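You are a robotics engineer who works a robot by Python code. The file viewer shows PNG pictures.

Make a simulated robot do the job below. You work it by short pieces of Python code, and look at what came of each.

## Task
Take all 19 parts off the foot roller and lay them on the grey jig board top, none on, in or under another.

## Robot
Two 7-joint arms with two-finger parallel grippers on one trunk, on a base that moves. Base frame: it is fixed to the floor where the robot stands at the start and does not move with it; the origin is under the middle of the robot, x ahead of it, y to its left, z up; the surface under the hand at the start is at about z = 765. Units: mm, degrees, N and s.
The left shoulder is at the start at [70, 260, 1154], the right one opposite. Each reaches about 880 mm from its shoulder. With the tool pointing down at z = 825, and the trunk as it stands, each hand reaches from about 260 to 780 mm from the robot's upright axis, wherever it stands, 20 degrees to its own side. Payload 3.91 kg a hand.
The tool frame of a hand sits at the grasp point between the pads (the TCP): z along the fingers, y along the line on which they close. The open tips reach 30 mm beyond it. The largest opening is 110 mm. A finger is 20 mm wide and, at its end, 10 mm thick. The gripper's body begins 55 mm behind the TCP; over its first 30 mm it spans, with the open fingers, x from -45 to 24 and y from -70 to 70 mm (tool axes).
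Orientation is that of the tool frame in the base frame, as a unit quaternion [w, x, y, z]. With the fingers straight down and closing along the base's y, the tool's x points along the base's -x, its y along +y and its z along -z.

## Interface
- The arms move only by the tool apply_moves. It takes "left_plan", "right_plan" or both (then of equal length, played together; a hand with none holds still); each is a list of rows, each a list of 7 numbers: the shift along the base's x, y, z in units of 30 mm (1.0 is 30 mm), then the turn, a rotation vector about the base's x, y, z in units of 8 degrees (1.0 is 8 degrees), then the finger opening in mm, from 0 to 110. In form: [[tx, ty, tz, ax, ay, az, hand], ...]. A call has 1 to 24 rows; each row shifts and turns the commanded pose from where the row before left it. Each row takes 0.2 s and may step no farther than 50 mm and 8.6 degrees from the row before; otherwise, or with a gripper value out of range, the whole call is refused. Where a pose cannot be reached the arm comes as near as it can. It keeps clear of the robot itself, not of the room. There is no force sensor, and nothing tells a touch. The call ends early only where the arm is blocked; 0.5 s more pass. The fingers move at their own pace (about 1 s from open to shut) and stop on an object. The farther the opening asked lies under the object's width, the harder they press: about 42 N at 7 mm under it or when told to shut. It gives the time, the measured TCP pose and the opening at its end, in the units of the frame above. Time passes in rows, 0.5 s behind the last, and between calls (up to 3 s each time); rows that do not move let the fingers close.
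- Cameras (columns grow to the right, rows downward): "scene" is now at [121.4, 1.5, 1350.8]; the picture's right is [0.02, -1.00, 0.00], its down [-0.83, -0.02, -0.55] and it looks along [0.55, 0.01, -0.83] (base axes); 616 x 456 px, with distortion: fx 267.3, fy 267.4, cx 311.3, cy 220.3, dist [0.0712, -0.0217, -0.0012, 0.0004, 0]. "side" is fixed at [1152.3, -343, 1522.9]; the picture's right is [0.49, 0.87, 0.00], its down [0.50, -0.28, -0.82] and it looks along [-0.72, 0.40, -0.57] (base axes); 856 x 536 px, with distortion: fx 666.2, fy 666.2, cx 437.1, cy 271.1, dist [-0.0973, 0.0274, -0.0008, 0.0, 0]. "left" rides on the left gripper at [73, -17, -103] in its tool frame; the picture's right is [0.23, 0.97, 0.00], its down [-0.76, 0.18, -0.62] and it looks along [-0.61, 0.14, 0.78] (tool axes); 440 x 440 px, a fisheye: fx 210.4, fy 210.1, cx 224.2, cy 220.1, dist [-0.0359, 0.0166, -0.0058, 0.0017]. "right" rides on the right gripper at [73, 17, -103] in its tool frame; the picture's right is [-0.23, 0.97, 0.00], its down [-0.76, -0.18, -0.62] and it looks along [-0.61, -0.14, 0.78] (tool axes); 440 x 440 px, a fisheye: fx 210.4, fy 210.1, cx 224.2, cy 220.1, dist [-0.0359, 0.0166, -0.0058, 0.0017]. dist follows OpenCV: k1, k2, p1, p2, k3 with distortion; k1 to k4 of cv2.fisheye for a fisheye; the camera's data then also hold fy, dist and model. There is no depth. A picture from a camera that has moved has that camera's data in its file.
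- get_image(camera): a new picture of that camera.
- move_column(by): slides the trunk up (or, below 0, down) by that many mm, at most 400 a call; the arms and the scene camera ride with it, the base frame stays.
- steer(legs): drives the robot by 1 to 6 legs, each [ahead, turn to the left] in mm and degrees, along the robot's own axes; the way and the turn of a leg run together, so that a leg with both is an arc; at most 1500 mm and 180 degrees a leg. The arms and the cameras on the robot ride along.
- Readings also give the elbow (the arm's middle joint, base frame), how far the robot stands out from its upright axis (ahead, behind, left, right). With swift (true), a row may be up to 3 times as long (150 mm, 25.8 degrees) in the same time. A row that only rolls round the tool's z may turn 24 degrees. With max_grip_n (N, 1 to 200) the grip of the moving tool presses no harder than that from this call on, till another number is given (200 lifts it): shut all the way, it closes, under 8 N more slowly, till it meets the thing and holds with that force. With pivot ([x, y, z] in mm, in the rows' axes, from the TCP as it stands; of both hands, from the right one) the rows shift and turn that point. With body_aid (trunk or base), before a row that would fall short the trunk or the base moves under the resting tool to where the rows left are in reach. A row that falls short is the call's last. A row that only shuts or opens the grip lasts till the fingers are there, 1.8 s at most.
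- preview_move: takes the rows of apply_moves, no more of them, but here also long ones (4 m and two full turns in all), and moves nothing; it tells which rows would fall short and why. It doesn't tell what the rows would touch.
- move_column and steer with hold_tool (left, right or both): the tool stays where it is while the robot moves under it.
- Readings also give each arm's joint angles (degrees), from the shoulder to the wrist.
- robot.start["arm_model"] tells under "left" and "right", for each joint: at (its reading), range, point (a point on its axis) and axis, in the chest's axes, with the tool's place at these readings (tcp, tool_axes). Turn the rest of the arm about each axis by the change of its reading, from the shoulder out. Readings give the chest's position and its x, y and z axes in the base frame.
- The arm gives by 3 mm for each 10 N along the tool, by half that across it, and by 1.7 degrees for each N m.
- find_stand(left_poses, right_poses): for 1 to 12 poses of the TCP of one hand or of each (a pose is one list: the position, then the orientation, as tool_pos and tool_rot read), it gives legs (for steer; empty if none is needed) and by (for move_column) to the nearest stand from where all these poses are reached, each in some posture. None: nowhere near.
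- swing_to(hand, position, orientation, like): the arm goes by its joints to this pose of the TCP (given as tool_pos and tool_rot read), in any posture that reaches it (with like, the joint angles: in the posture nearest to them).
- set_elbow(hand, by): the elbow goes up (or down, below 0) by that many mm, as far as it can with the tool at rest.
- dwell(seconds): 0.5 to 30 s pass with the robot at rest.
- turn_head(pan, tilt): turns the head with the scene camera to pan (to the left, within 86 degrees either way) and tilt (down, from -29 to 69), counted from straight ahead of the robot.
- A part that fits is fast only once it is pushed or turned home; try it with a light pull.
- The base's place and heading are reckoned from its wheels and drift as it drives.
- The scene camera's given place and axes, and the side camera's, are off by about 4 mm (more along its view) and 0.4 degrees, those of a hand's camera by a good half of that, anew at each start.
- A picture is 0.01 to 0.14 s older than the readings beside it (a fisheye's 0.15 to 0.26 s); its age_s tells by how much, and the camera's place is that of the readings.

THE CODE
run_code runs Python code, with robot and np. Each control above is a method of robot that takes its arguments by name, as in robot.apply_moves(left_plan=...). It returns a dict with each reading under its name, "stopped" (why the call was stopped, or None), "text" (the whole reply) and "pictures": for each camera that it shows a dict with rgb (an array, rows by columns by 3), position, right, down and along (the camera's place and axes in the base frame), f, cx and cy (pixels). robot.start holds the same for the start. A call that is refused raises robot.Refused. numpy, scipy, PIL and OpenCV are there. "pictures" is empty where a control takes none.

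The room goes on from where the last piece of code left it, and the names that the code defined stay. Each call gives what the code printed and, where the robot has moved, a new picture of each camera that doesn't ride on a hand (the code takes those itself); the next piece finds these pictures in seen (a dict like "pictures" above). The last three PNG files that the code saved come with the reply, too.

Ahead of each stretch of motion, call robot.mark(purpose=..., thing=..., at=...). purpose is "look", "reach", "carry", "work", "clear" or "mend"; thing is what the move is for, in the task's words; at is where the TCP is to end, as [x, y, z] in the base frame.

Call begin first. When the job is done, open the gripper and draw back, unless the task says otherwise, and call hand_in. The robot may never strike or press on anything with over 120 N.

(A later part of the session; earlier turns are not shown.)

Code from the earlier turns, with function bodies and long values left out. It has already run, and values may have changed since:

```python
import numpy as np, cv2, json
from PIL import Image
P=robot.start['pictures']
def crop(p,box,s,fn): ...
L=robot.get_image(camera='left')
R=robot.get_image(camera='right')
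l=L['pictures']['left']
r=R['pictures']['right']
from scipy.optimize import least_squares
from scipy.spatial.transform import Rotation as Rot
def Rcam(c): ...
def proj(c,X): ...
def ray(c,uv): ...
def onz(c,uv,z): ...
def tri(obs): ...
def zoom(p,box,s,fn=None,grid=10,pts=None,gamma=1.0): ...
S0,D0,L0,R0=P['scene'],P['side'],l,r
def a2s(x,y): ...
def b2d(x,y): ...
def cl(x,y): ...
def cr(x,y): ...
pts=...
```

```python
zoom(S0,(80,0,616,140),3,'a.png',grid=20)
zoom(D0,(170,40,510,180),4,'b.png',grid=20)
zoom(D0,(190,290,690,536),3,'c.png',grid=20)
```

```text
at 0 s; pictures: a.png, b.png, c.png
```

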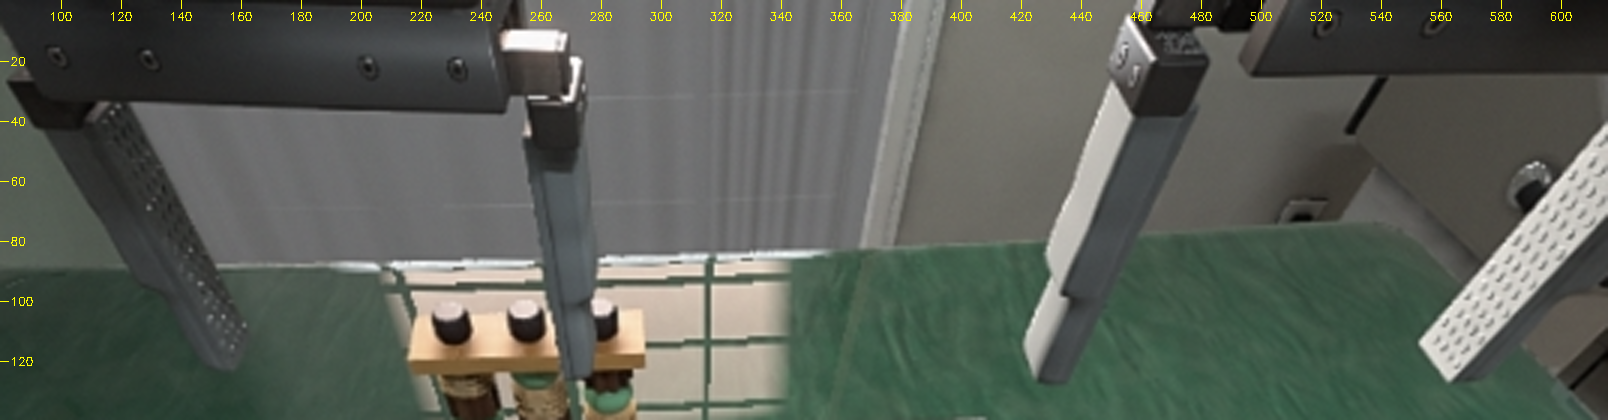

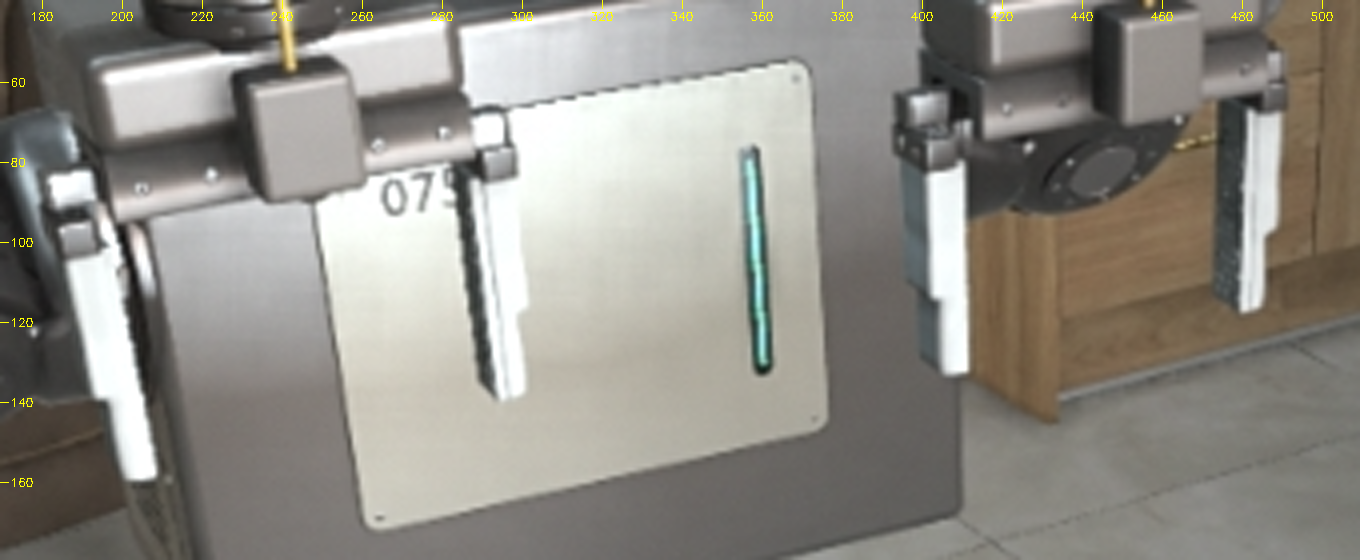

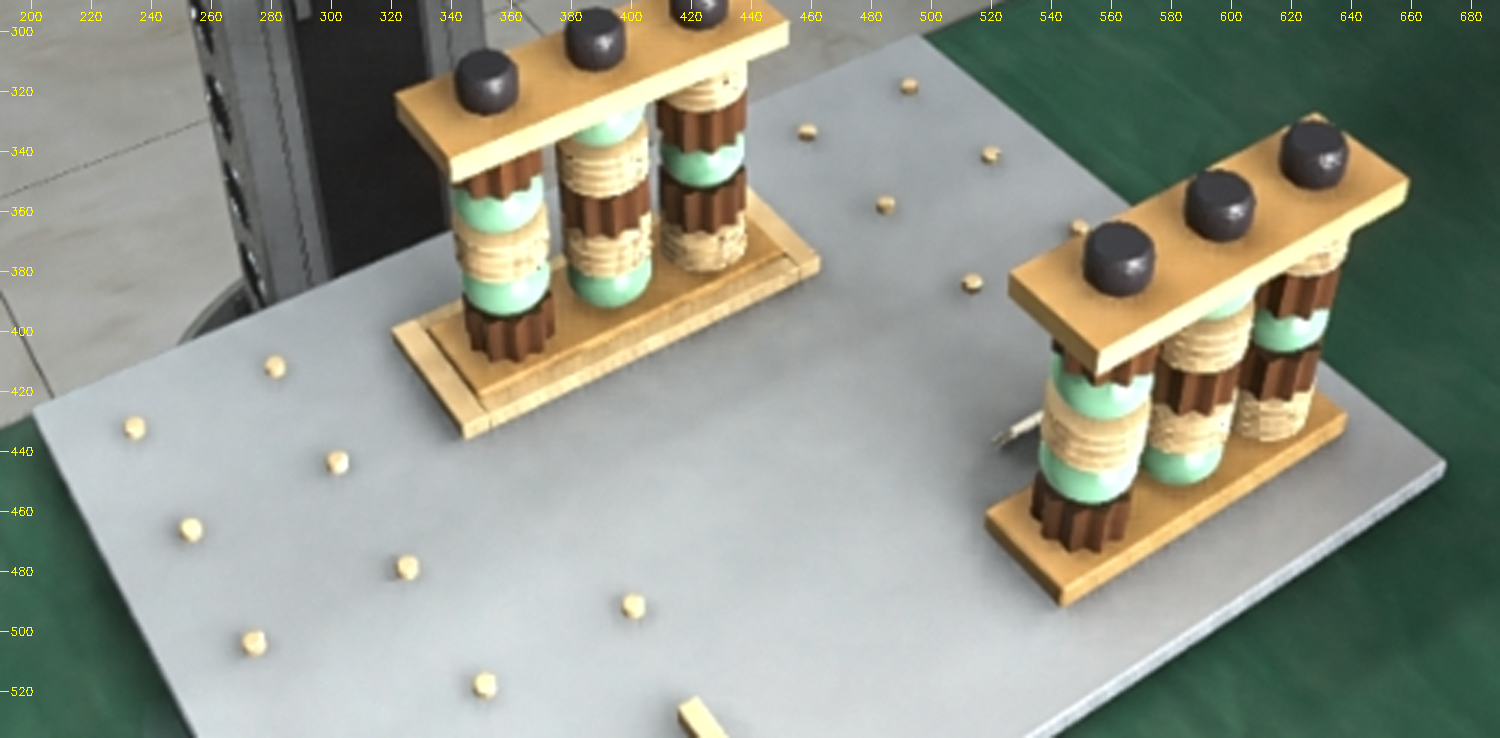

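```python
def Z(x0,y0,s): return lambda x,y:(x0+(x+.5)/s-.5,y0+(y+.5)/s-.5)
zl=Z(65,85,6);zr=Z(160,85,6);zs=Z(195,90,5);zd=Z(190,290,3);zs10=Z(275,165,10);zd7=Z(310,270,7)
OBS={
'b_nl':{'S':zs(57,942),'D':zd(918,33),'L':zl(1271,170),'R':zr(1229,54)},
'b_nr':{'S':zs(1312,869),'D':zd(33,408),'L':zl(46,117),'R':zr(57,320)},
'b_fl':{'S':zs(161,286),'D':zd(1446,462),'L':zl(1075,925)},
'b_fr':{'S':zs(1068,247),'R':zr(362,972)},
'pLo1':{'S':zs(159,839),'D':zd(909,86),'L':zl(1156,254),'R':zr(1178,150)},
'pLo2':{'S':zs(176,699),'D':zd(991,154),'L':zl(1121,413),'R':zr(1189,296)},
'pLo3':{'S':zs(191,576),'L':zl(1087,564),'R':zr(1193,433)},
'pLi1':{'S':zs(325,830),'D':zd(807,132),'L':zl(977,223),'R':zr(1048,165)},
'pLi2':{'S':zs(331,692),'D':zd(885,205),'L':zl(948,390),'R':zr(1062,317)},
'pLi3':{'S':zs(338,569),'D':zd(972,283),'L':zl(924,543)},
'pRo1':{'S':zs(1195,782),'D':zd(134,427),'L':zl(108,199),'R':zr(176,379)},
'pRo2':{'S':zs(1146,649),'D':zd(191,529),'L':zl(121,345),'R':zr(235,520)},
'pRo3':{'S':zs(1105,530),'D':zd(254,643),'L':zl(139,479),'R':zr(291,650)},
'pRo4':{'S':zs(1067,426),'L':zl(161,606),'R':zr(340,767)},
'pRi1':{'S':zs(1035,790),'D':zd(275,367),'L':zl(236,189),'R':zr(338,325)},
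'pRi2':{'S':zs(995,657),'D':zd(337,462),'R':zr(390,473)},
'pRi3':{'S':zs(962,539),'D':zd(407,567),'R':zr(438,609)},
'pRi4':{'S':zs(934,434),'D':zd(484,685),'R':zr(481,732)},
'pRx':{'D':zd(633,606),'R':zr(623,695)},
'capL':{'S':zs10(286,178),'D':zd7(790,99),'L':zl(597,478),'R':zr(1029,474)},
'capM':{'S':zs10(595,164),'D':zd7(548,191)},
'capR':{'S':zs10(900,147),'D':zd7(294,288),'L':zl(255,461),'R':zr(696,556)},
'r_nl':{'S':zs10(112,381),'D':zd7(853,59),'L':zl(730,378),'R':zr(1089,360)},
'r_nr':{'S':zs10(1087,327),'D':zd7(80,360),'L':zl(189,361),'R':zr(568,479)},
'r_fl':{'S':zs10(106,152),'D':zd7(1004,190),'L':zl(716,554),'R':zr(1098,510)},
'r_fr':{'S':zs10(1036,107),'D':zd7(213,513),'L':zl(205,510),'R':zr(607,623)},
'n_nl':{'S':zs10(102,826),'L':zl(831,238),'R':zr(946,217)},
'n_nr':{'S':zs10(1011,774),'D':zd7(73,909),'L':zl(341,220),'R':zr(479,321)},
'n_fl':{'S':zs10(98,541),'D':zd7(1075,741),'L':zl(806,420)},
'n_fr':{'D':zd7(245,1138),'R':zr(528,484)},
}
CAM0={'S':S0,'D':D0,'L':L0,'R':R0}
def adj(c,d):
    c=dict(c); Rm=Rcam(c); u,_,vt=np.linalg.svd(Rm); Rm=u@vt
    R2=Rot.from_rotvec(np.radians(d[3:6])).as_matrix()@Rm   # perturb in cam frame
    c['position']=np.array(c['position'])+d[:3]@Rm
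    c['right'],c['down'],c['along']=R2
    return c
def qR(q): return Rot.from_quat([q[1],q[2],q[3],q[0]])
def tips(st,h,w=None):
    p=np.array(st[h+'_tool_pos']);Rr=qR(st[h+'_tool_rot']);w=st[h+'_gripper_width']/2 if w is None else w/2
    return p+Rr.apply([[x,s*(w+t),30] for s in(-1,1) for x in(-10,10) for t in(0,10)])
names=list(OBS)
X0=np.array([tri([(CAM0[c],uv) for c,uv in OBS[n].items()])[0] for n in names])
groups=[[n for n in names if n.startswith(p)] for p in('b_','p','cap','r_','n_')]
sig={'S':[3,3,5,.3,.3,.3],'D':[3,3,5,.3,.3,.3],'L':[1.7,1.7,2.5,.2,.2,.2],'R':[1.7,1.7,2.5,.2,.2,.2]}
def res(x):
    cams={k:adj(CAM0[k],x[6*i:6*i+6]) for i,k in enumerate(CAM0)}
    X=x[24:].reshape(-1,3);r=[]
    for i,k in enumerate(CAM0): r+=list(x[6*i:6*i+6]/sig[k])
    for n,Xi in zip(names,X):
        for c,uv in OBS[n].items(): r+=list((proj(cams[c],Xi)[0]-uv)/.3)
    for g in groups:
        z=np.array([X[names.index(n),2] for n in g]);r+=list((z-z.mean())/.2)
    return np.array(r)
so=least_squares(res,np.r_[np.zeros(24),X0.ravel()],loss='soft_l1')
print(so.cost,so.x[:24].reshape(4,6).round(2))
cams={k:adj(CAM0[k],so.x[6*i:6*i+6]) for i,k in enumerate(CAM0)}
PT=dict(zip(names,so.x[24:].reshape(-1,3)))
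for n in names: print(n,PT[n].round(1),{c:(proj(cams[c],PT[n])[0]-uv).round(1).tolist() for c,uv in OBS[n].items()})
st=robot.start
T=np.vstack([tips(st,'left'),tips(st,'right')])
zoom(S0,(130,80,600,140),3,'a.png',grid=20,pts=proj(cams['S'],T))
zoom(D0,(170,90,510,180),5,'b.png',grid=20,pts=proj(cams['D'],T))
Image.fromarray(np.vstack([zoom(L0,(110,140,330,230),7,pts=proj(cams['L'],T[:8])),zoom(R0,(120,140,340,230),7,pts=proj(cams['R'],T[8:]))])).save('c.png')
```

```text
39.46125391710258 [[ 0.69  1.53 11.08  0.02 -0.34 -0.13]
 [ 1.26 -2.34 -0.25 -0.11  0.05 -0.17]
 [ 0.28  1.17 -0.38 -0.22 -0.1  -0.1 ]
 [-0.84 -0.56  0.64  0.13  0.06  0.16]]
b_nl [343.3 232.6 778.6] {'S': [-0.2, -0.1], 'D': [-0.4, -0.4], 'L': [-0.1, 0.2], 'R': [0.0, 0.1]}
b_nr [ 388.5 -323.2  778.7] {'S': [-0.1, -0.1], 'D': [-0.6, 0.1], 'L': [0.3, -0.1], 'R': [0.4, -0.1]}
b_fl [759.9 266.1 778.6] {'S': [-0.1, 0.1], 'D': [0.0, 0.0], 'L': [-0.2, -0.1]}
b_fr [ 806.4 -290.2  778.6] {'S': [-0.1, -0.1], 'R': [-0.2, -0.1]}
pLo1 [390.6 196.2 782.5] {'S': [0.1, 0.1], 'D': [0.2, 0.3], 'L': [0.1, -0.4], 'R': [0.0, -0.0]}
pLo2 [465.1 202.6 782.4] {'S': [0.0, 0.1], 'D': [-0.1, 0.2], 'L': [0.2, 0.2], 'R': [0.1, -0.0]}
pLo3 [539.8 208.4 782.4] {'S': [0.1, -0.0], 'L': [0.1, 0.1], 'R': [-0.0, -0.1]}
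pLi1 [396.5 122.1 782.4] {'S': [-0.0, -0.1], 'D': [0.1, -0.0], 'L': [-0.0, -0.3], 'R': [-0.2, 0.1]}
pLi2 [471.3 127.6 782.4] {'S': [0.4, -0.2], 'D': [0.1, -0.0], 'L': [0.1, -0.3], 'R': [0.2, -0.0]}
pLi3 [546.  134.  782.5] {'S': [-0.1, 0.0], 'D': [-0.1, 0.2], 'L': [0.2, -0.1]}
pRo1 [ 429.3 -280.8  782.4] {'S': [0.0, -0.0], 'D': [0.1, 0.1], 'L': [0.0, -0.1], 'R': [-0.1, -0.1]}
pRo2 [ 503.7 -274.6  782.4] {'S': [0.1, -0.0], 'D': [0.0, 0.0], 'L': [-0.1, -0.2], 'R': [0.1, 0.1]}
pRo3 [ 578.3 -268.8  782.4] {'S': [-0.1, 0.2], 'D': [-0.0, -0.1], 'L': [-0.1, 0.3], 'R': [-0.0, 0.2]}
pRo4 [ 652.5 -262.5  782.4] {'S': [0.1, 0.1], 'L': [-0.0, 0.1], 'R': [0.2, 0.0]}
pRi1 [ 423.5 -206.4  782.4] {'S': [-0.1, -0.0], 'D': [0.0, -0.1], 'L': [-0.1, -0.0], 'R': [-0.2, 0.1]}
pRi2 [ 497.7 -200.3  782.4] {'S': [0.2, -0.0], 'D': [0.1, -0.1], 'R': [0.0, 0.1]}
pRi3 [ 572.  -193.9  782.4] {'S': [0.1, -0.0], 'D': [0.0, -0.0], 'R': [0.1, 0.1]}
pRi4 [ 646.7 -188.2  782.4] {'S': [-0.0, -0.1], 'D': [0.1, -0.0], 'R': [-0.2, -0.1]}
pRx [ 640.9 -113.4  782.4] {'D': [0.0, -0.1], 'R': [-0.1, 0.1]}
capL [458.5  20.3 964.1] {'S': [-0.1, 0.6], 'D': [-0.3, -0.3], 'L': [-0.1, 0.6], 'R': [0.5, 0.4]}
capM [463.9 -37.2 964.3] {'S': [-0.0, 0.1], 'D': [0.0, 0.1]}
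capR [468.2 -94.4 964.3] {'S': [0.1, 0.5], 'D': [-0.0, 0.2], 'L': [-0.2, 0.3], 'R': [0.9, -0.2]}
r_nl [427.6  52.4 943.7] {'S': [-0.2, -0.1], 'D': [-0.0, -0.1], 'L': [-0.1, 0.2], 'R': [-0.1, -0.2]}
r_nr [ 443.7 -131.   943.8] {'S': [0.3, -0.1], 'D': [0.5, -0.0], 'L': [0.0, -0.1], 'R': [-0.2, -0.1]}
r_fl [485.2  57.  943.8] {'S': [0.1, -0.5], 'D': [0.2, 0.1], 'L': [0.1, -0.5], 'R': [-0.5, -0.2]}
r_fr [ 499.1 -126.6  943.8] {'S': [-0.5, -0.0], 'D': [-0.3, -0.1], 'L': [0.3, 0.1], 'R': [-0.3, 0.1]}
n_nl [415.4  65.7 789. ] {'S': [-0.2, 0.1], 'L': [-0.3, 0.3], 'R': [-0.0, -0.2]}
n_nr [ 433.5 -146.9  789. ] {'S': [0.1, -0.0], 'D': [-0.0, -0.1], 'L': [0.1, -0.1], 'R': [-0.0, 0.2]}
n_fl [495.3  71.4 789. ] {'S': [0.2, -0.1], 'D': [0.1, 0.0], 'L': [0.1, -0.2]}
n_fr [ 513.1 -139.9  789. ] {'D': [-0.1, 0.1], 'R': [0.2, -0.1]}
at 0 s; pictures: a.png, b.png, c.png
```

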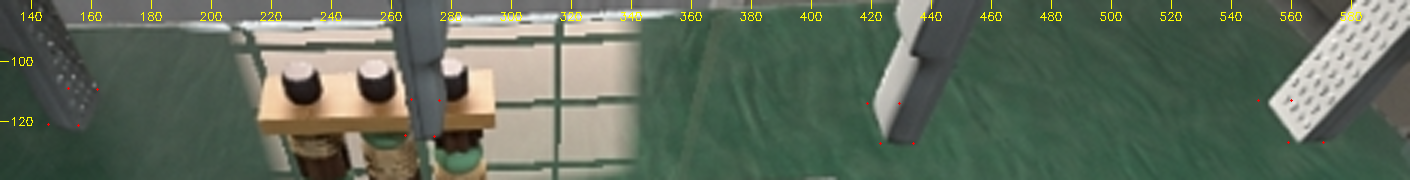

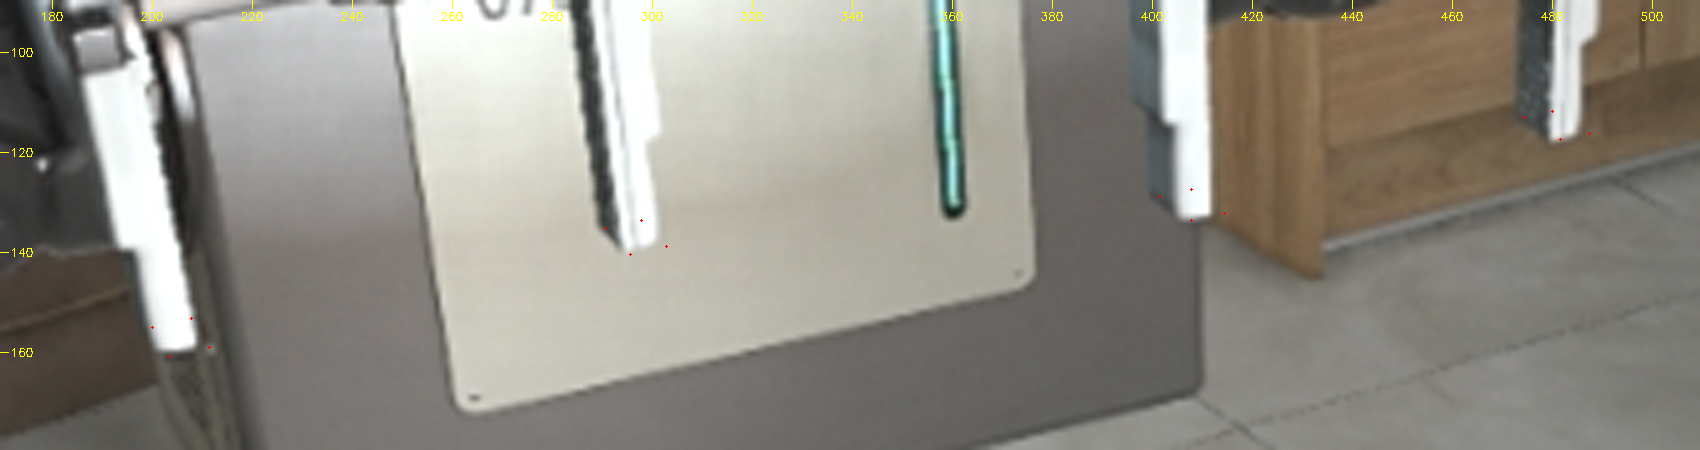

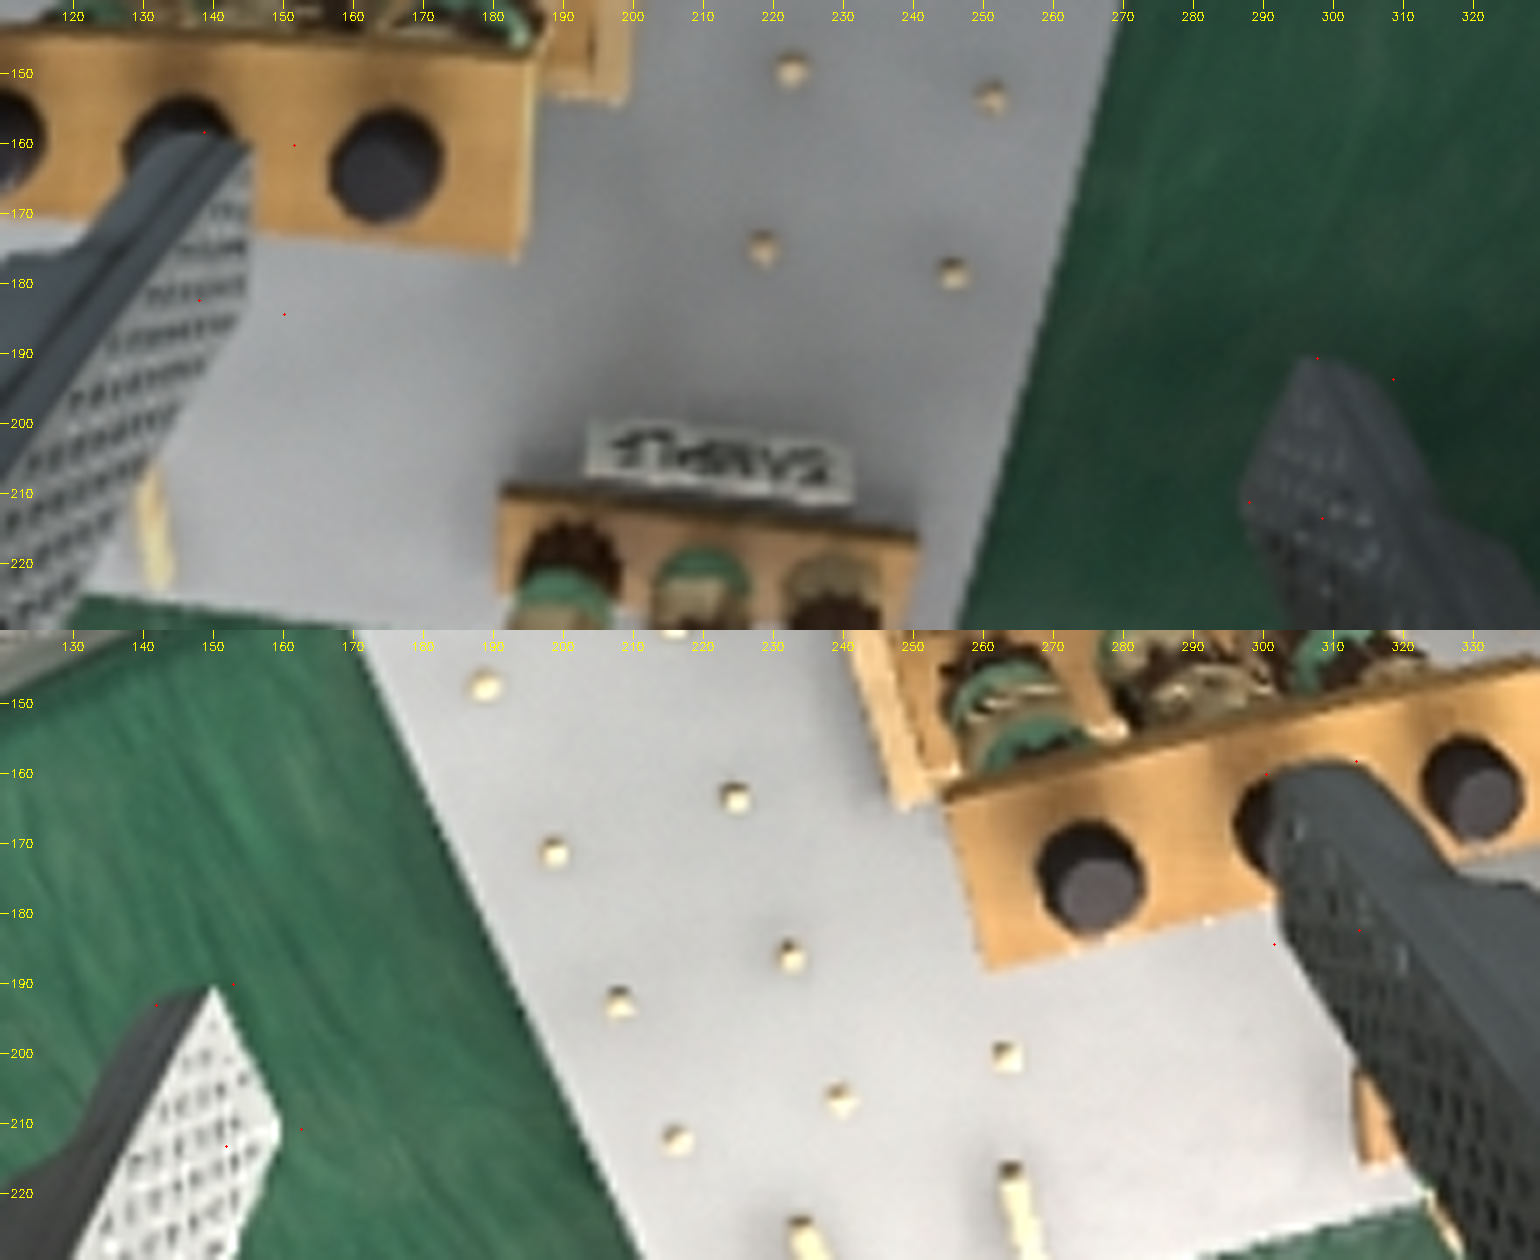

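```python
ims=[zoom(S0,b,10,grid=10,gamma=.8) for b in[(135,95,175,135),(255,95,295,135),(410,95,450,135),(545,95,585,135)]]
ims2=[zoom(D0,b,10,grid=10) for b in[(185,130,225,170),(275,110,315,150),(385,105,425,145),(460,90,500,130)]]
Image.fromarray(np.vstack([np.hstack(ims),np.hstack(ims2)])).save('a.png')
ims=[zoom(L0,b,10,grid=10,gamma=.6) for b in[(120,150,170,200),(275,180,325,230)]]
ims2=[zoom(R0,b,10,grid=10,gamma=.8) for b in[(125,180,175,230),(285,150,335,200)]]
Image.fromarray(np.vstack([np.hstack(ims),np.hstack(ims2)])).save('b.png')
```

```text
at 0 s; pictures: a.png, b.png
```

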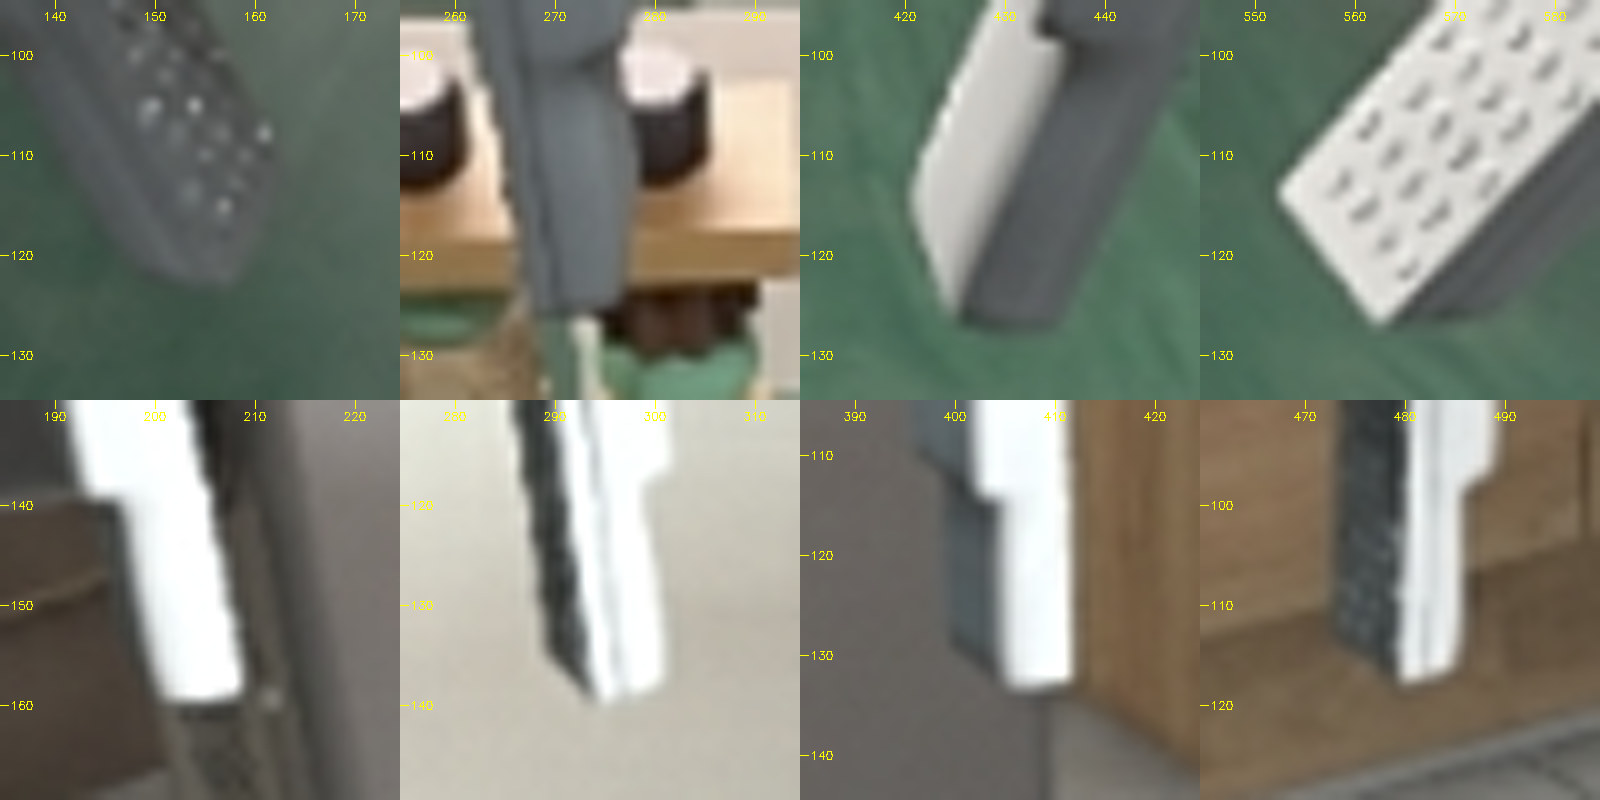

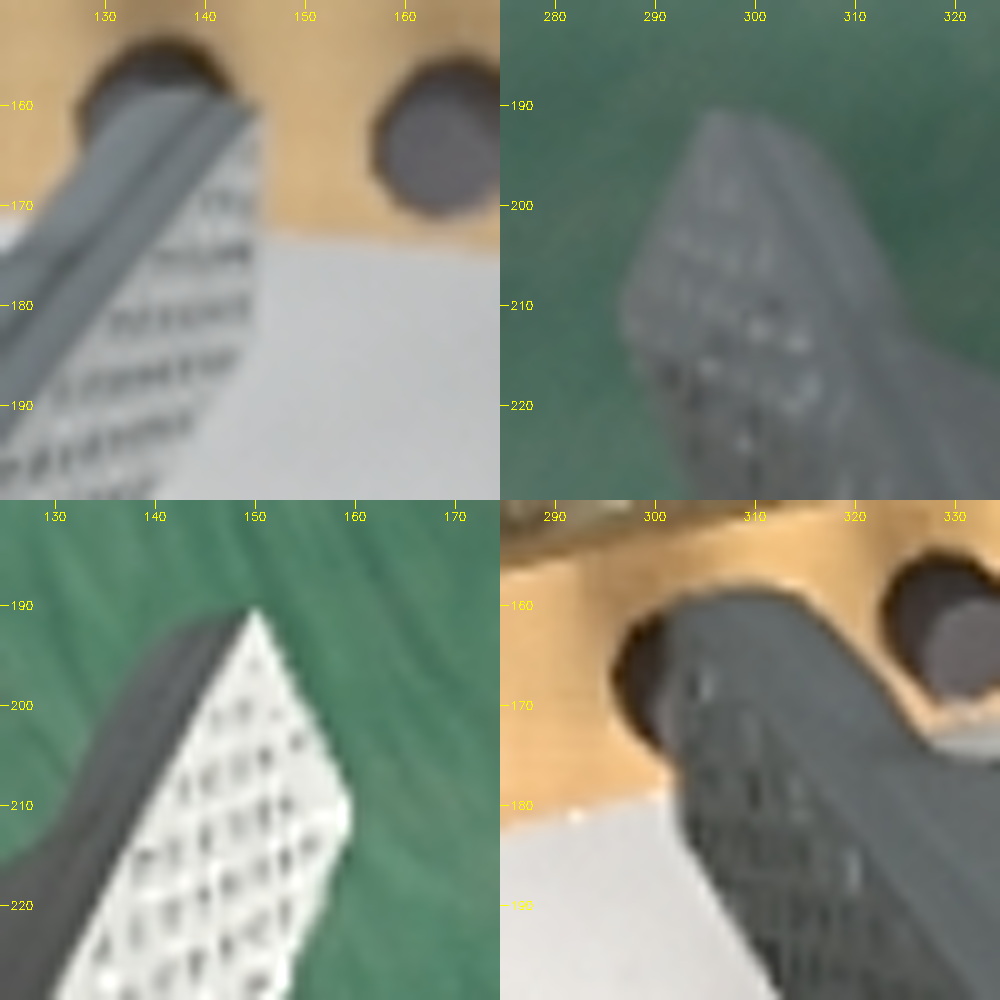

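```python
FO=[ # hand, cam, sx (tool x sign), sy, uv
('left','L',1,-1,(145.6,160.1)),('left','L',-1,-1,(145.0,183.6)),('left','L',1,1,(295.3,190.5)),('left','L',-1,1,(286.2,211.3)),
('right','R',1,-1,(150.0,189.8)),('right','R',-1,-1,(160.0,211.0)),('right','R',1,1,(301.3,160.0)),('right','R',-1,1,(302.2,183.3)),
('right','S',1,-1,(562.5,127.2)),('right','S',-1,-1,(552.0,113.6)),('left','S',1,1,(158.0,123.2)),('left','S',-1,1,(163.0,110.5)),('left','S',1,-1,(268.0,126)),
('right','D',-1,-1,(209.0,159.0)),('right','D',-1,1,(294.0,140.0)),('right','D',1,1,(289.0,134.7)),('left','D',-1,-1,(411.8,133.0)),('left','D',-1,1,(479.6,118.0)),('left','D',1,1,(472.8,113.5))]
pegpairs=[('pLo1','pLo3',150),('pLi1','pLi3',150),('pRo1','pRo4',225),('pRi1','pRi4',225),('b_nl','b_nr',560),('b_fl','b_fr',560),('b_nl','b_fl',420),('b_nr','b_fr',420)]
def res2(x,scale=True):
    r=list(res(x[:-9])); e=x[-9:]
    cams={k:adj(CAM0[k],x[6*i:6*i+6]) for i,k in enumerate(CAM0)}
    X=dict(zip(names,x[24:-9].reshape(-1,3)))
    for h,c,sx,sy,uv in FO:
        p=np.array(st[h+'_tool_pos'])+(e[3:6] if h=='left' else e[6:9]);Rr=qR(st[h+'_tool_rot'])
        Y=p+Rr.apply([sx*(10+e[0]),sy*(55+e[1]),30+e[2]])
        r+=list((proj(cams[c],Y)[0]-uv)/.5)
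    r+=list(e[:3]/[.7,1,.7])+list(e[3:]/.5)
    if scale:
        for a,b,d in pegpairs: r.append((np.linalg.norm(X[a]-X[b])-d)/.7)
    return np.array(r)
for sc in(False,True):
    so2=least_squares(res2,np.r_[so.x,np.zeros(9)],loss='soft_l1',args=(sc,))
    print(so2.cost,so2.x[:24].reshape(4,6).round(2),so2.x[-9:].round(2))
    PT=dict(zip(names,so2.x[24:-9].reshape(-1,3)))
    print([round(np.linalg.norm(PT[a]-PT[b]),1) for a,b,d in pegpairs])
    for n in ['b_nl','capL','capM','capR','r_nl','n_nl']: print(n,PT[n].round(1))
DC={k:so2.x[6*i:6*i+6] for i,k in enumerate(CAM0)}
cams={k:adj(CAM0[k],DC[k]) for k in CAM0}
for n in names: print(n,PT[n].round(1))
print((res2(so2.x,False)[-9-2*len(FO):-9]*.5).round(1).reshape(-1,2))
```

```text
51.01177672508021 [[-0.97  0.76 10.46  0.05 -0.28 -0.17]
 [ 3.59 -1.83 -2.61 -0.12  0.02 -0.18]
 [ 3.13  1.03  0.12 -0.09 -0.05 -0.07]
 [-0.31 -0.28  0.88  0.12 -0.07  0.1 ]] [-0.08  1.13  0.    0.1  -0.32 -0.33 -0.17  0.07  0.33]
[np.float64(150.2), np.float64(150.4), np.float64(224.6), np.float64(224.6), np.float64(559.2), np.float64(559.5), np.float64(419.3), np.float64(420.0)]
b_nl [344.1 235.7 777.4]
capL [459.6  22.7 963.5]
capM [465.2 -35.1 963.7]
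capR [469.3 -92.4 963.6]
r_nl [428.7  54.9 943. ]
n_nl [416.4  68.3 787.9]
51.43804213023908 [[-0.99  0.77 10.22  0.07 -0.27 -0.17]
 [ 3.72 -1.81 -3.48 -0.11  0.02 -0.18]
 [ 3.21  1.08  0.03 -0.1  -0.06 -0.08]
 [-0.36 -0.24  0.79  0.1  -0.07  0.11]] [-0.08  1.18  0.03  0.11 -0.21 -0.35 -0.18 -0.    0.32]
[np.float64(150.2), np.float64(150.3), np.float64(224.9), np.float64(224.9), np.float64(559.9), np.float64(560.0), np.float64(419.9), np.float64(420.1)]
b_nl [343.9 236.1 776.9]
capL [459.7  22.8 963.2]
capM [465.2 -35.  963.4]
capR [469.3 -92.4 963.4]
r_nl [428.7  55.  942.7]
n_nl [416.4  68.4 787.3]
b_nl [343.9 236.1 776.9]
b_nr [ 389.3 -322.   777. ]
b_fl [762.5 269.6 777. ]
b_fr [ 808.1 -288.6  777. ]
pLo1 [391.7 199.5 780.7]
pLo2 [466.3 206.  780.7]
pLo3 [541.3 211.8 780.7]
pLi1 [397.6 125.1 780.7]
pLi2 [472.6 130.6 780.7]
pLi3 [547.4 137.  780.7]
pRo1 [ 430.2 -279.5  780.7]
pRo2 [ 504.9 -273.2  780.7]
pRo3 [ 579.8 -267.4  780.7]
pRo4 [ 654.4 -261.1  780.7]
pRi1 [ 424.4 -204.8  780.7]
pRi2 [ 498.9 -198.6  780.6]
pRi3 [ 573.5 -192.2  780.7]
pRi4 [ 648.6 -186.5  780.7]
pRx [ 642.7 -111.5  780.7]
capL [459.7  22.8 963.2]
capM [465.2 -35.  963.4]
capR [469.3 -92.4 963.4]
r_nl [428.7  55.  942.7]
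r_nr [ 444.7 -129.2  942.7]
r_fl [486.4  59.6 942.8]
r_fr [ 500.3 -124.8  942.7]
n_nl [416.4  68.4 787.3]
n_nr [ 434.5 -145.   787.3]
n_fl [496.7  74.2 787.3]
n_fr [ 514.4 -138.   787.4]
[[ 0.6 -0.2]
 [ 0.1  0.2]
 [ 0.  -0. ]
 [-0.4 -0.4]
 [ 0.1  0.6]
 [-0.1 -0.1]
 [-0.2 -0.6]
 [-0.   0.3]
 [-0.1  0.1]
 [ 0.3  0. ]
 [-0.3 -0.6]
 [ 0.7  0.1]
 [-0.  -0.1]
 [-0.1 -0. ]
 [ 0.6  0.1]
 [ 0.8  0.2]
 [-0.3 -0.2]
 [ 0.4 -0.3]
 [-0.  -0.2]]
at 0 s; pictures: none, as the robot has not moved
```

```python
YAW=np.degrees(np.arctan2(*(PT['b_fl']-PT['b_nl']+PT['b_fr']-PT['b_nr'])[[1,0]]));print(YAW)
cu,su=np.cos(np.radians(YAW)),np.sin(np.radians(YAW))
U=np.array([cu,su,0]);V=np.array([-su,cu,0]);O=np.array([464.8,-34.9,0])
def W(u,v,z): return O+u*U+v*V+[0,0,z]
def UV(X): X=np.array(X,float);return np.array([(X-O)@U,(X-O)@V,X[2]])
for n in names: print(n,UV(PT[n]).round(1))
def circ(c,r,n=48): t=np.linspace(0,2*np.pi,n);return np.array(c)+np.c_[r*np.cos(t),r*np.sin(t),0*t]
def over(p,cam,box,s,curves,fn=None,gamma=1,grid=10):
    im=zoom(p,box,s,grid=grid,gamma=gamma)
    cols=[(255,0,0),(0,0,255),(255,0,255),(0,200,255),(0,255,0)]
    for i,cv in enumerate(curves):
        q=(proj(cam,cv)-box[:2]+.5)*s-.5
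        cv2.polylines(im,[np.round(q*16).astype(np.int32)],False,cols[i%5],1,cv2.LINE_AA,4)
    if fn: Image.fromarray(im).save(fn)
    return im
# heights on the front generator of each stack in the side picture
D=cams['D']
def zat(cam,uv,axis,r):
    v=ray(cam,uv)[0];p=cam['position'];a=v[:2]@v[:2];d=p[:2]-axis[:2];b=2*d@v[:2];c=d@d-r*r
    t=(-b-np.sqrt(max(b*b-4*a*c,0)))/(2*a);return (p+t*v)[2]
for v,L_ in[(-58,[(330,604),(330,683),(335,800),(340,877),(345,903),(368,984)]),(0,[(570,482),(570,601),(585,695),(585,788),(585,857)]),(58,[(800,400),(815,500),(800,577),(815,686),(800,773)])]:
    print(v,[round(zat(D,zd7(*q),W(0,v,0),22),1) for q in L_])
print('rail bottom',tri([(D,zd7(216,567)),(D|{'position':PT['r_fr']+[0,0,100]},zd7(216,567))])[0] if 0 else [ (z,proj(D,PT['r_fr']*[1,1,0]+[0,0,z])[0].round(1)) for z in(926,928,930)],zd7(216,567))
cv=[]
for v in(-58,0,58):
    cv+=[circ(W(0,v,z),22) for z in(791,818.5,846,873.5,901)]
for v in(-58,0,58): cv+=[circ(W(0,v,963.3),11),circ(W(0,v,959),14),circ(W(0,v,946),14)]
over(D0,D,(310,270,480,440),7,cv,'a.png')
over(S0,cams['S'],(275,165,395,260),10,cv,'b.png')
```

```text
4.572382963634175
b_nl [-98.9 279.7 776.9]
b_nr [ -98.1 -280.2  777. ]
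b_fl [321.  279.8 777. ]
b_fr [ 322.  -280.2  777. ]
pLo1 [-54.2 239.5 780.7]
pLo2 [ 20.7 240.  780.7]
pLo3 [ 95.9 239.9 780.7]
pLi1 [-54.3 164.9 780.7]
pLi2 [ 20.9 164.3 780.7]
pLi3 [ 96.  164.8 780.7]
pRo1 [ -54.  -241.   780.7]
pRo2 [  21.  -240.8  780.7]
pRo3 [  96.1 -240.9  780.7]
pRo4 [ 170.9 -240.6  780.7]
pRi1 [ -53.8 -166.1  780.7]
pRi2 [  20.9 -165.9  780.6]
pRi3 [  95.8 -165.5  780.7]
pRi4 [ 171.1 -165.8  780.7]
pRx [171.2 -90.5 780.7]
capL [-5.000e-01  5.790e+01  9.632e+02]
capM [ 4.000e-01 -2.000e-01  9.634e+02]
capR [-1.000e-01 -5.770e+01  9.634e+02]
r_nl [-28.8  92.5 942.7]
r_nr [-27.6 -92.4 942.7]
r_fl [ 29.1  92.5 942.8]
r_fr [ 28.2 -92.4 942.7]
n_nl [-40.  106.9 787.3]
n_nr [ -39.  -107.4  787.3]
n_fl [ 40.5 106.2 787.3]
n_fr [  41.2 -106.7  787.4]
-58 [np.float64(900.4), np.float64(879.2), np.float64(846.6), np.float64(824.3), np.float64(816.5), np.float64(791.6)]
0 [np.float64(905.2), np.float64(872.7), np.float64(845.8), np.float64(818.7), np.float64(798.0)]
58 [np.float64(900.4), np.float64(872.4), np.float64(850.8), np.float64(818.4), np.float64(792.2)]
rail bottom [(926, array([340.7, 352.2])), (928, array([340.6, 351.1])), (930, array([340.4, 349.9]))] (340.42857142857144, 350.57142857142856)
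at 0 s; pictures: a.png, b.png
```

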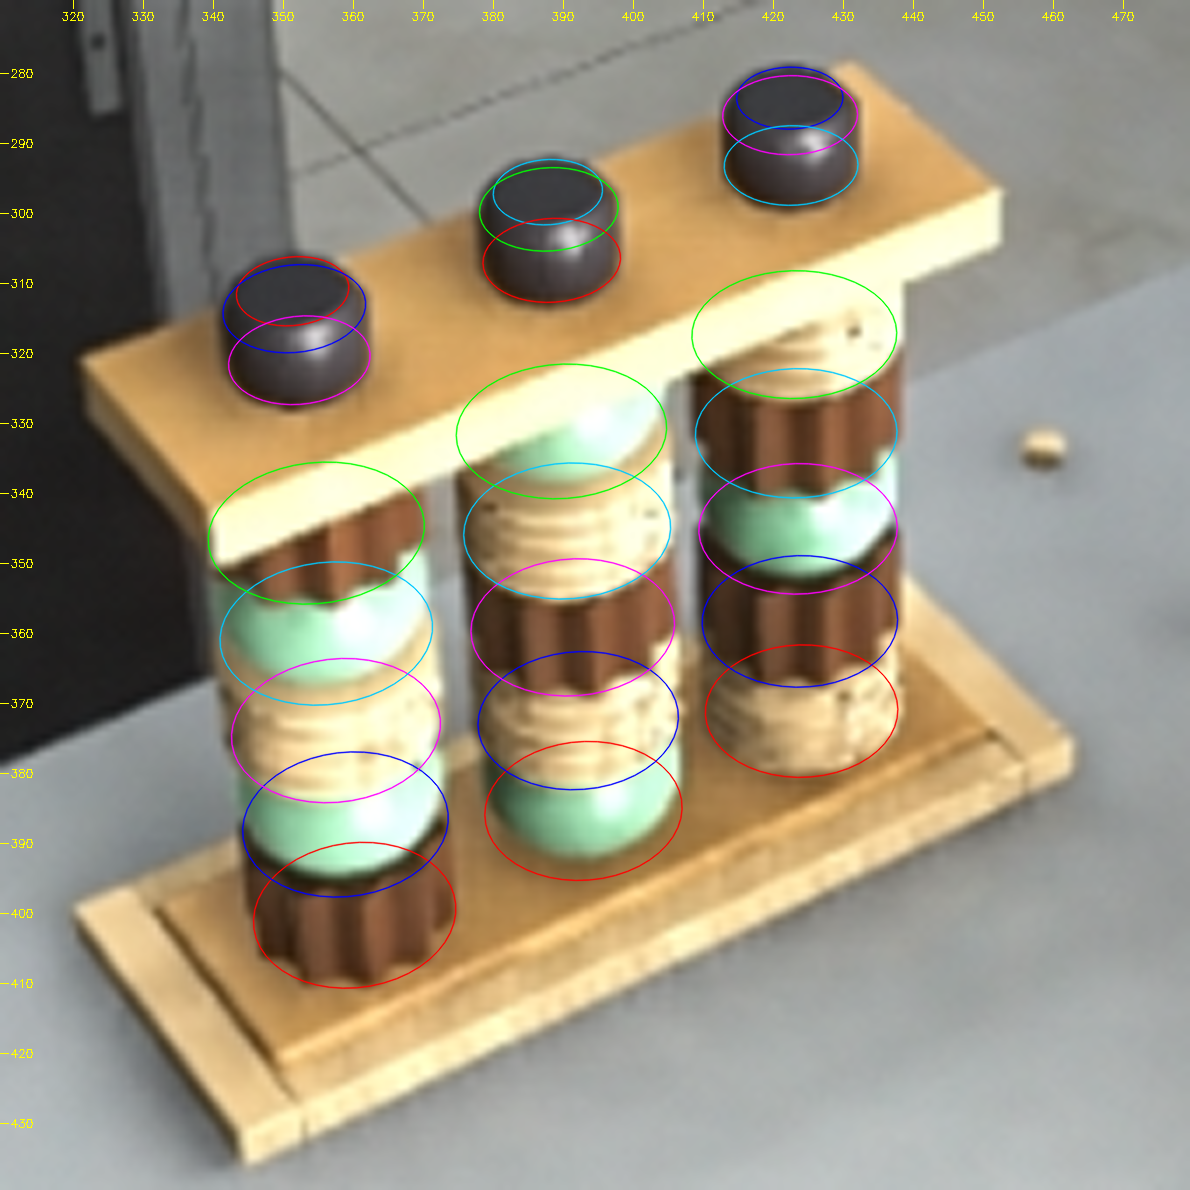

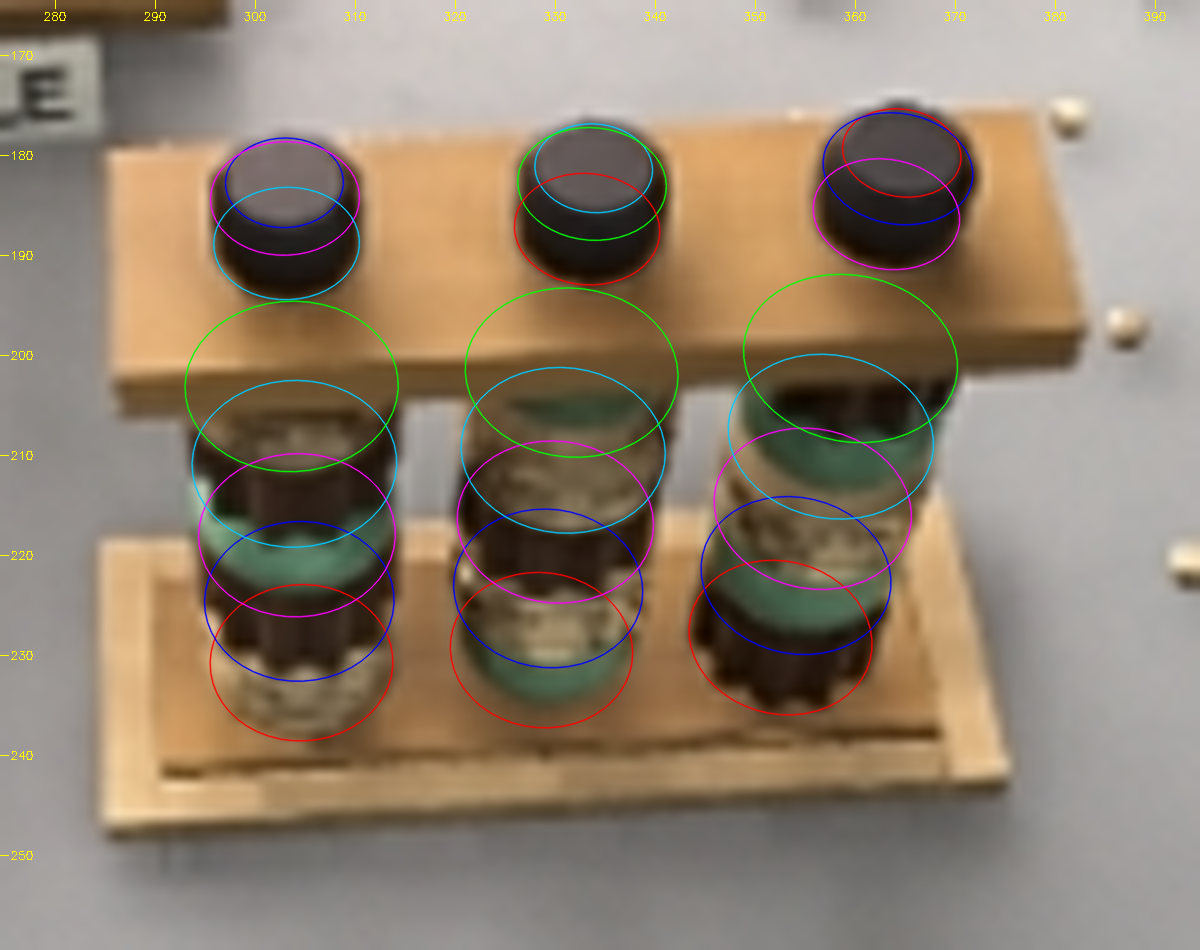

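```python
S=cams['S'];CL=cams['L'];CR=cams['R']
def t2(*o): X,e=tri(o);return UV(X).round(1),[x.tolist() for x in e]
print('samp base nl',t2((S,zs(189,385)),(CL,zl(1058,796))))
print('samp base nr',t2((S,zs(515,375)),(D,zd(987,515)),(CL,zl(697,755))))
print('samp base fr',t2((S,zs(511,310)),(D,zd(1062,591))))
print('samp rail nr',t2((S,zs(501,141)),(D,zd(1009,275))))
print('samp rail nl',t2((S,zs(105,151)),(D,zd(1317,112))))
print('sign',t2((S,zs(247,404)),(CL,zl(998,761))),t2((S,zs(449,394)),(CL,zl(772,738))),t2((S,zs(252,450)),(CL,zl(1001,712))),t2((S,zs(452,441)),(CL,zl(776,689))))
print('strips',[UV(onz(S,zs(*q),785)[0]).round(0) for q in[(802,353),(786,270),(973,345),(952,262)]])
AM=st['arm_model']
def fk(h,q,chest=None):
    m=AM[h];Rr=np.eye(3);t=np.zeros(3);pts=[]
    for i in range(7):
        a=np.array(m['axis'][i]);a=a/np.linalg.norm(a);p=np.array(m['point'][i])
        pts.append(Rr@p+t)
        Ri=Rot.from_rotvec(a*np.radians(q[i]-m['at'][i])).as_matrix()
        t=Rr@(p-Ri@p)+t;Rr=Rr@Ri
    ch=np.array([0.3,0.1,1153.3]) if chest is None else np.array(chest)
    return Rr@np.array(m['tcp'])+t+ch,Rr@np.array(m['tool_axes']).T,np.array(pts)+ch
def ori(az,th):
    # az: heading (board frame) in which the fingers point / camera side; th: tilt from straight down
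    a=np.radians(az+YAW);t=np.radians(th);f=np.array([np.cos(a),np.sin(a),0]);k=np.array([0,0,1.])
    z=f*np.sin(t)-k*np.cos(t);x=f*np.cos(t)+k*np.sin(t)
    return Rot.from_matrix(np.c_[x,np.cross(z,x),z])
def ik(h,p,Rr,q0,chest=None):
    rg=np.array(AM[h]['range'],float);mid=rg.mean(1);hw=(rg[:,1]-rg[:,0])/2
    def f(q):
        P_,M,_=fk(h,q,chest)
        return np.r_[P_-p,np.degrees((Rot.from_matrix(M)*Rr.inv()).as_rotvec())*3,.5*((q-mid)/hw)**3]
    s=least_squares(f,np.clip(q0,rg[:,0]+.1,rg[:,1]-.1),bounds=(rg[:,0],rg[:,1]))
    return s.x,np.linalg.norm(s.fun[:6])
def rollpose(u,v,zb,az,th=50,fwd=9,up=11.5):
    Rr=ori(az,th);a=np.radians(az+YAW)
    T=W(u,v,zb+up)+fwd*np.array([np.cos(a),np.sin(a),0])
    return T-Rr.apply([0,0,30]),Rr
for h,sg in(('left',1),('right',-1)):
    q0=np.array(st[h+'_joint angles'])
    for nm,(p,Rr) in {'cap':(W(0,58*sg,976),ori(-90*sg,0)),'top':rollpose(0,58*sg,901,-60*sg),'low':rollpose(0,58*sg,791,-60*sg),'lift':rollpose(0,58*sg,975,-60*sg),'midlow':rollpose(0,0,791,-10*sg),'midlift':rollpose(0,0,975,-10*sg),'put':rollpose(-17,202*sg,777,-30*sg),'put2':rollpose(133,128*sg,777,-60*sg)}.items():
        q,e=ik(h,p,Rr,q0);q0=q;print(h,nm,q.round(0),round(e,1),fk(h,q)[2][3].round(0))
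```

```text
samp base nl (array([217.4, 248.5, 796.7]), [[0.0, -0.0], [0.0, -0.0]])
samp base nr (array([224.5,  67.5, 788.4]), [[-0.1, -0.2], [-0.9, 0.3], [0.3, 0.0]])
samp base fr (array([277.1,  68.3, 788.7]), [[-0.2, -0.1], [-0.5, 0.2]])
samp rail nr (array([223.1,  67.8, 941. ]), [[-0.1, -0.1], [-0.2, 0.1]])
samp rail nl (array([222.9, 252.4, 942.4]), [[-0.4, -0.3], [-0.6, 0.5]])
sign (array([198.5, 214.8, 799.6]), [[0.0, -0.0], [0.0, -0.0]]) (array([203. , 104.4, 796.5]), [[-0.0, 0.0], [-0.0, 0.0]]) (array([182. , 214.4, 780.9]), [[0.2, -0.1], [0.2, -0.1]]) (array([186.8, 103.8, 776.7]), [[0.2, -0.2], [0.3, -0.1]])
strips [array([ 234., -100.,  785.]), array([ 305., -101.,  785.]), array([ 234., -200.,  785.]), array([ 305., -203.,  785.])]
left cap [ 120.    2. -114.  105.  -60.   23.  -72.] 0.0 [ 405.  243. 1331.]
left top [ 83.  33. -91. 134. -47. -39. -63.] 0.0 [ 402.  439. 1111.]
left low [ 50.  34. -74. 124. -40. -44. -98.] 0.0 [328. 449. 949.]
left lift [101.  31. -95. 137. -49. -31. -48.] 0.0 [ 404.  430. 1213.]
left midlow [  43.    8.  -81.  116.  -19. -104.  -85.] 0.0 [335. 281. 882.]
left midlift [  47.    1.  -63.  130.   -0. -115. -120.] 30.0 [357. 239. 906.]
left put [  14.   43.  -43.  138.  -31.  -66. -108.] 0.0 [162. 504. 877.]
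left put2 [  58.   40.  -76.  101.  -34.  -17. -108.] 0.0 [336. 481. 996.]
right cap [ 120.   11. -116.  111.  -61.   21.  -87.] 0.0 [ 402. -307. 1332.]
right top [ 75.  48. -80. 131. -45. -19. -85.] 0.0 [ 337. -522. 1086.]
right low [  51.   46.  -72.  122.  -39.  -23. -108.] 0.0 [ 295. -513.  982.]
right lift [ 91.  48. -85. 134. -47. -13. -72.] 0.0 [ 345. -522. 1162.]
right midlow [ 35.  21. -67. 127. -30. -92. -92.] 0.0 [ 289. -366.  862.]
right midlift [ 100.    6. -129.  142.   84. -115. -130.] 2.0 [ 447. -278. 1200.]
right put [  23.   61.  -50.  130.  -27.  -38. -107.] 0.0 [ 168. -581.  975.]
right put2 [  64.   43.  -82.   91.  -34.    2. -117.] 0.0 [ 339. -498. 1029.]
at 0 s; pictures: none, as the robot has not moved
```

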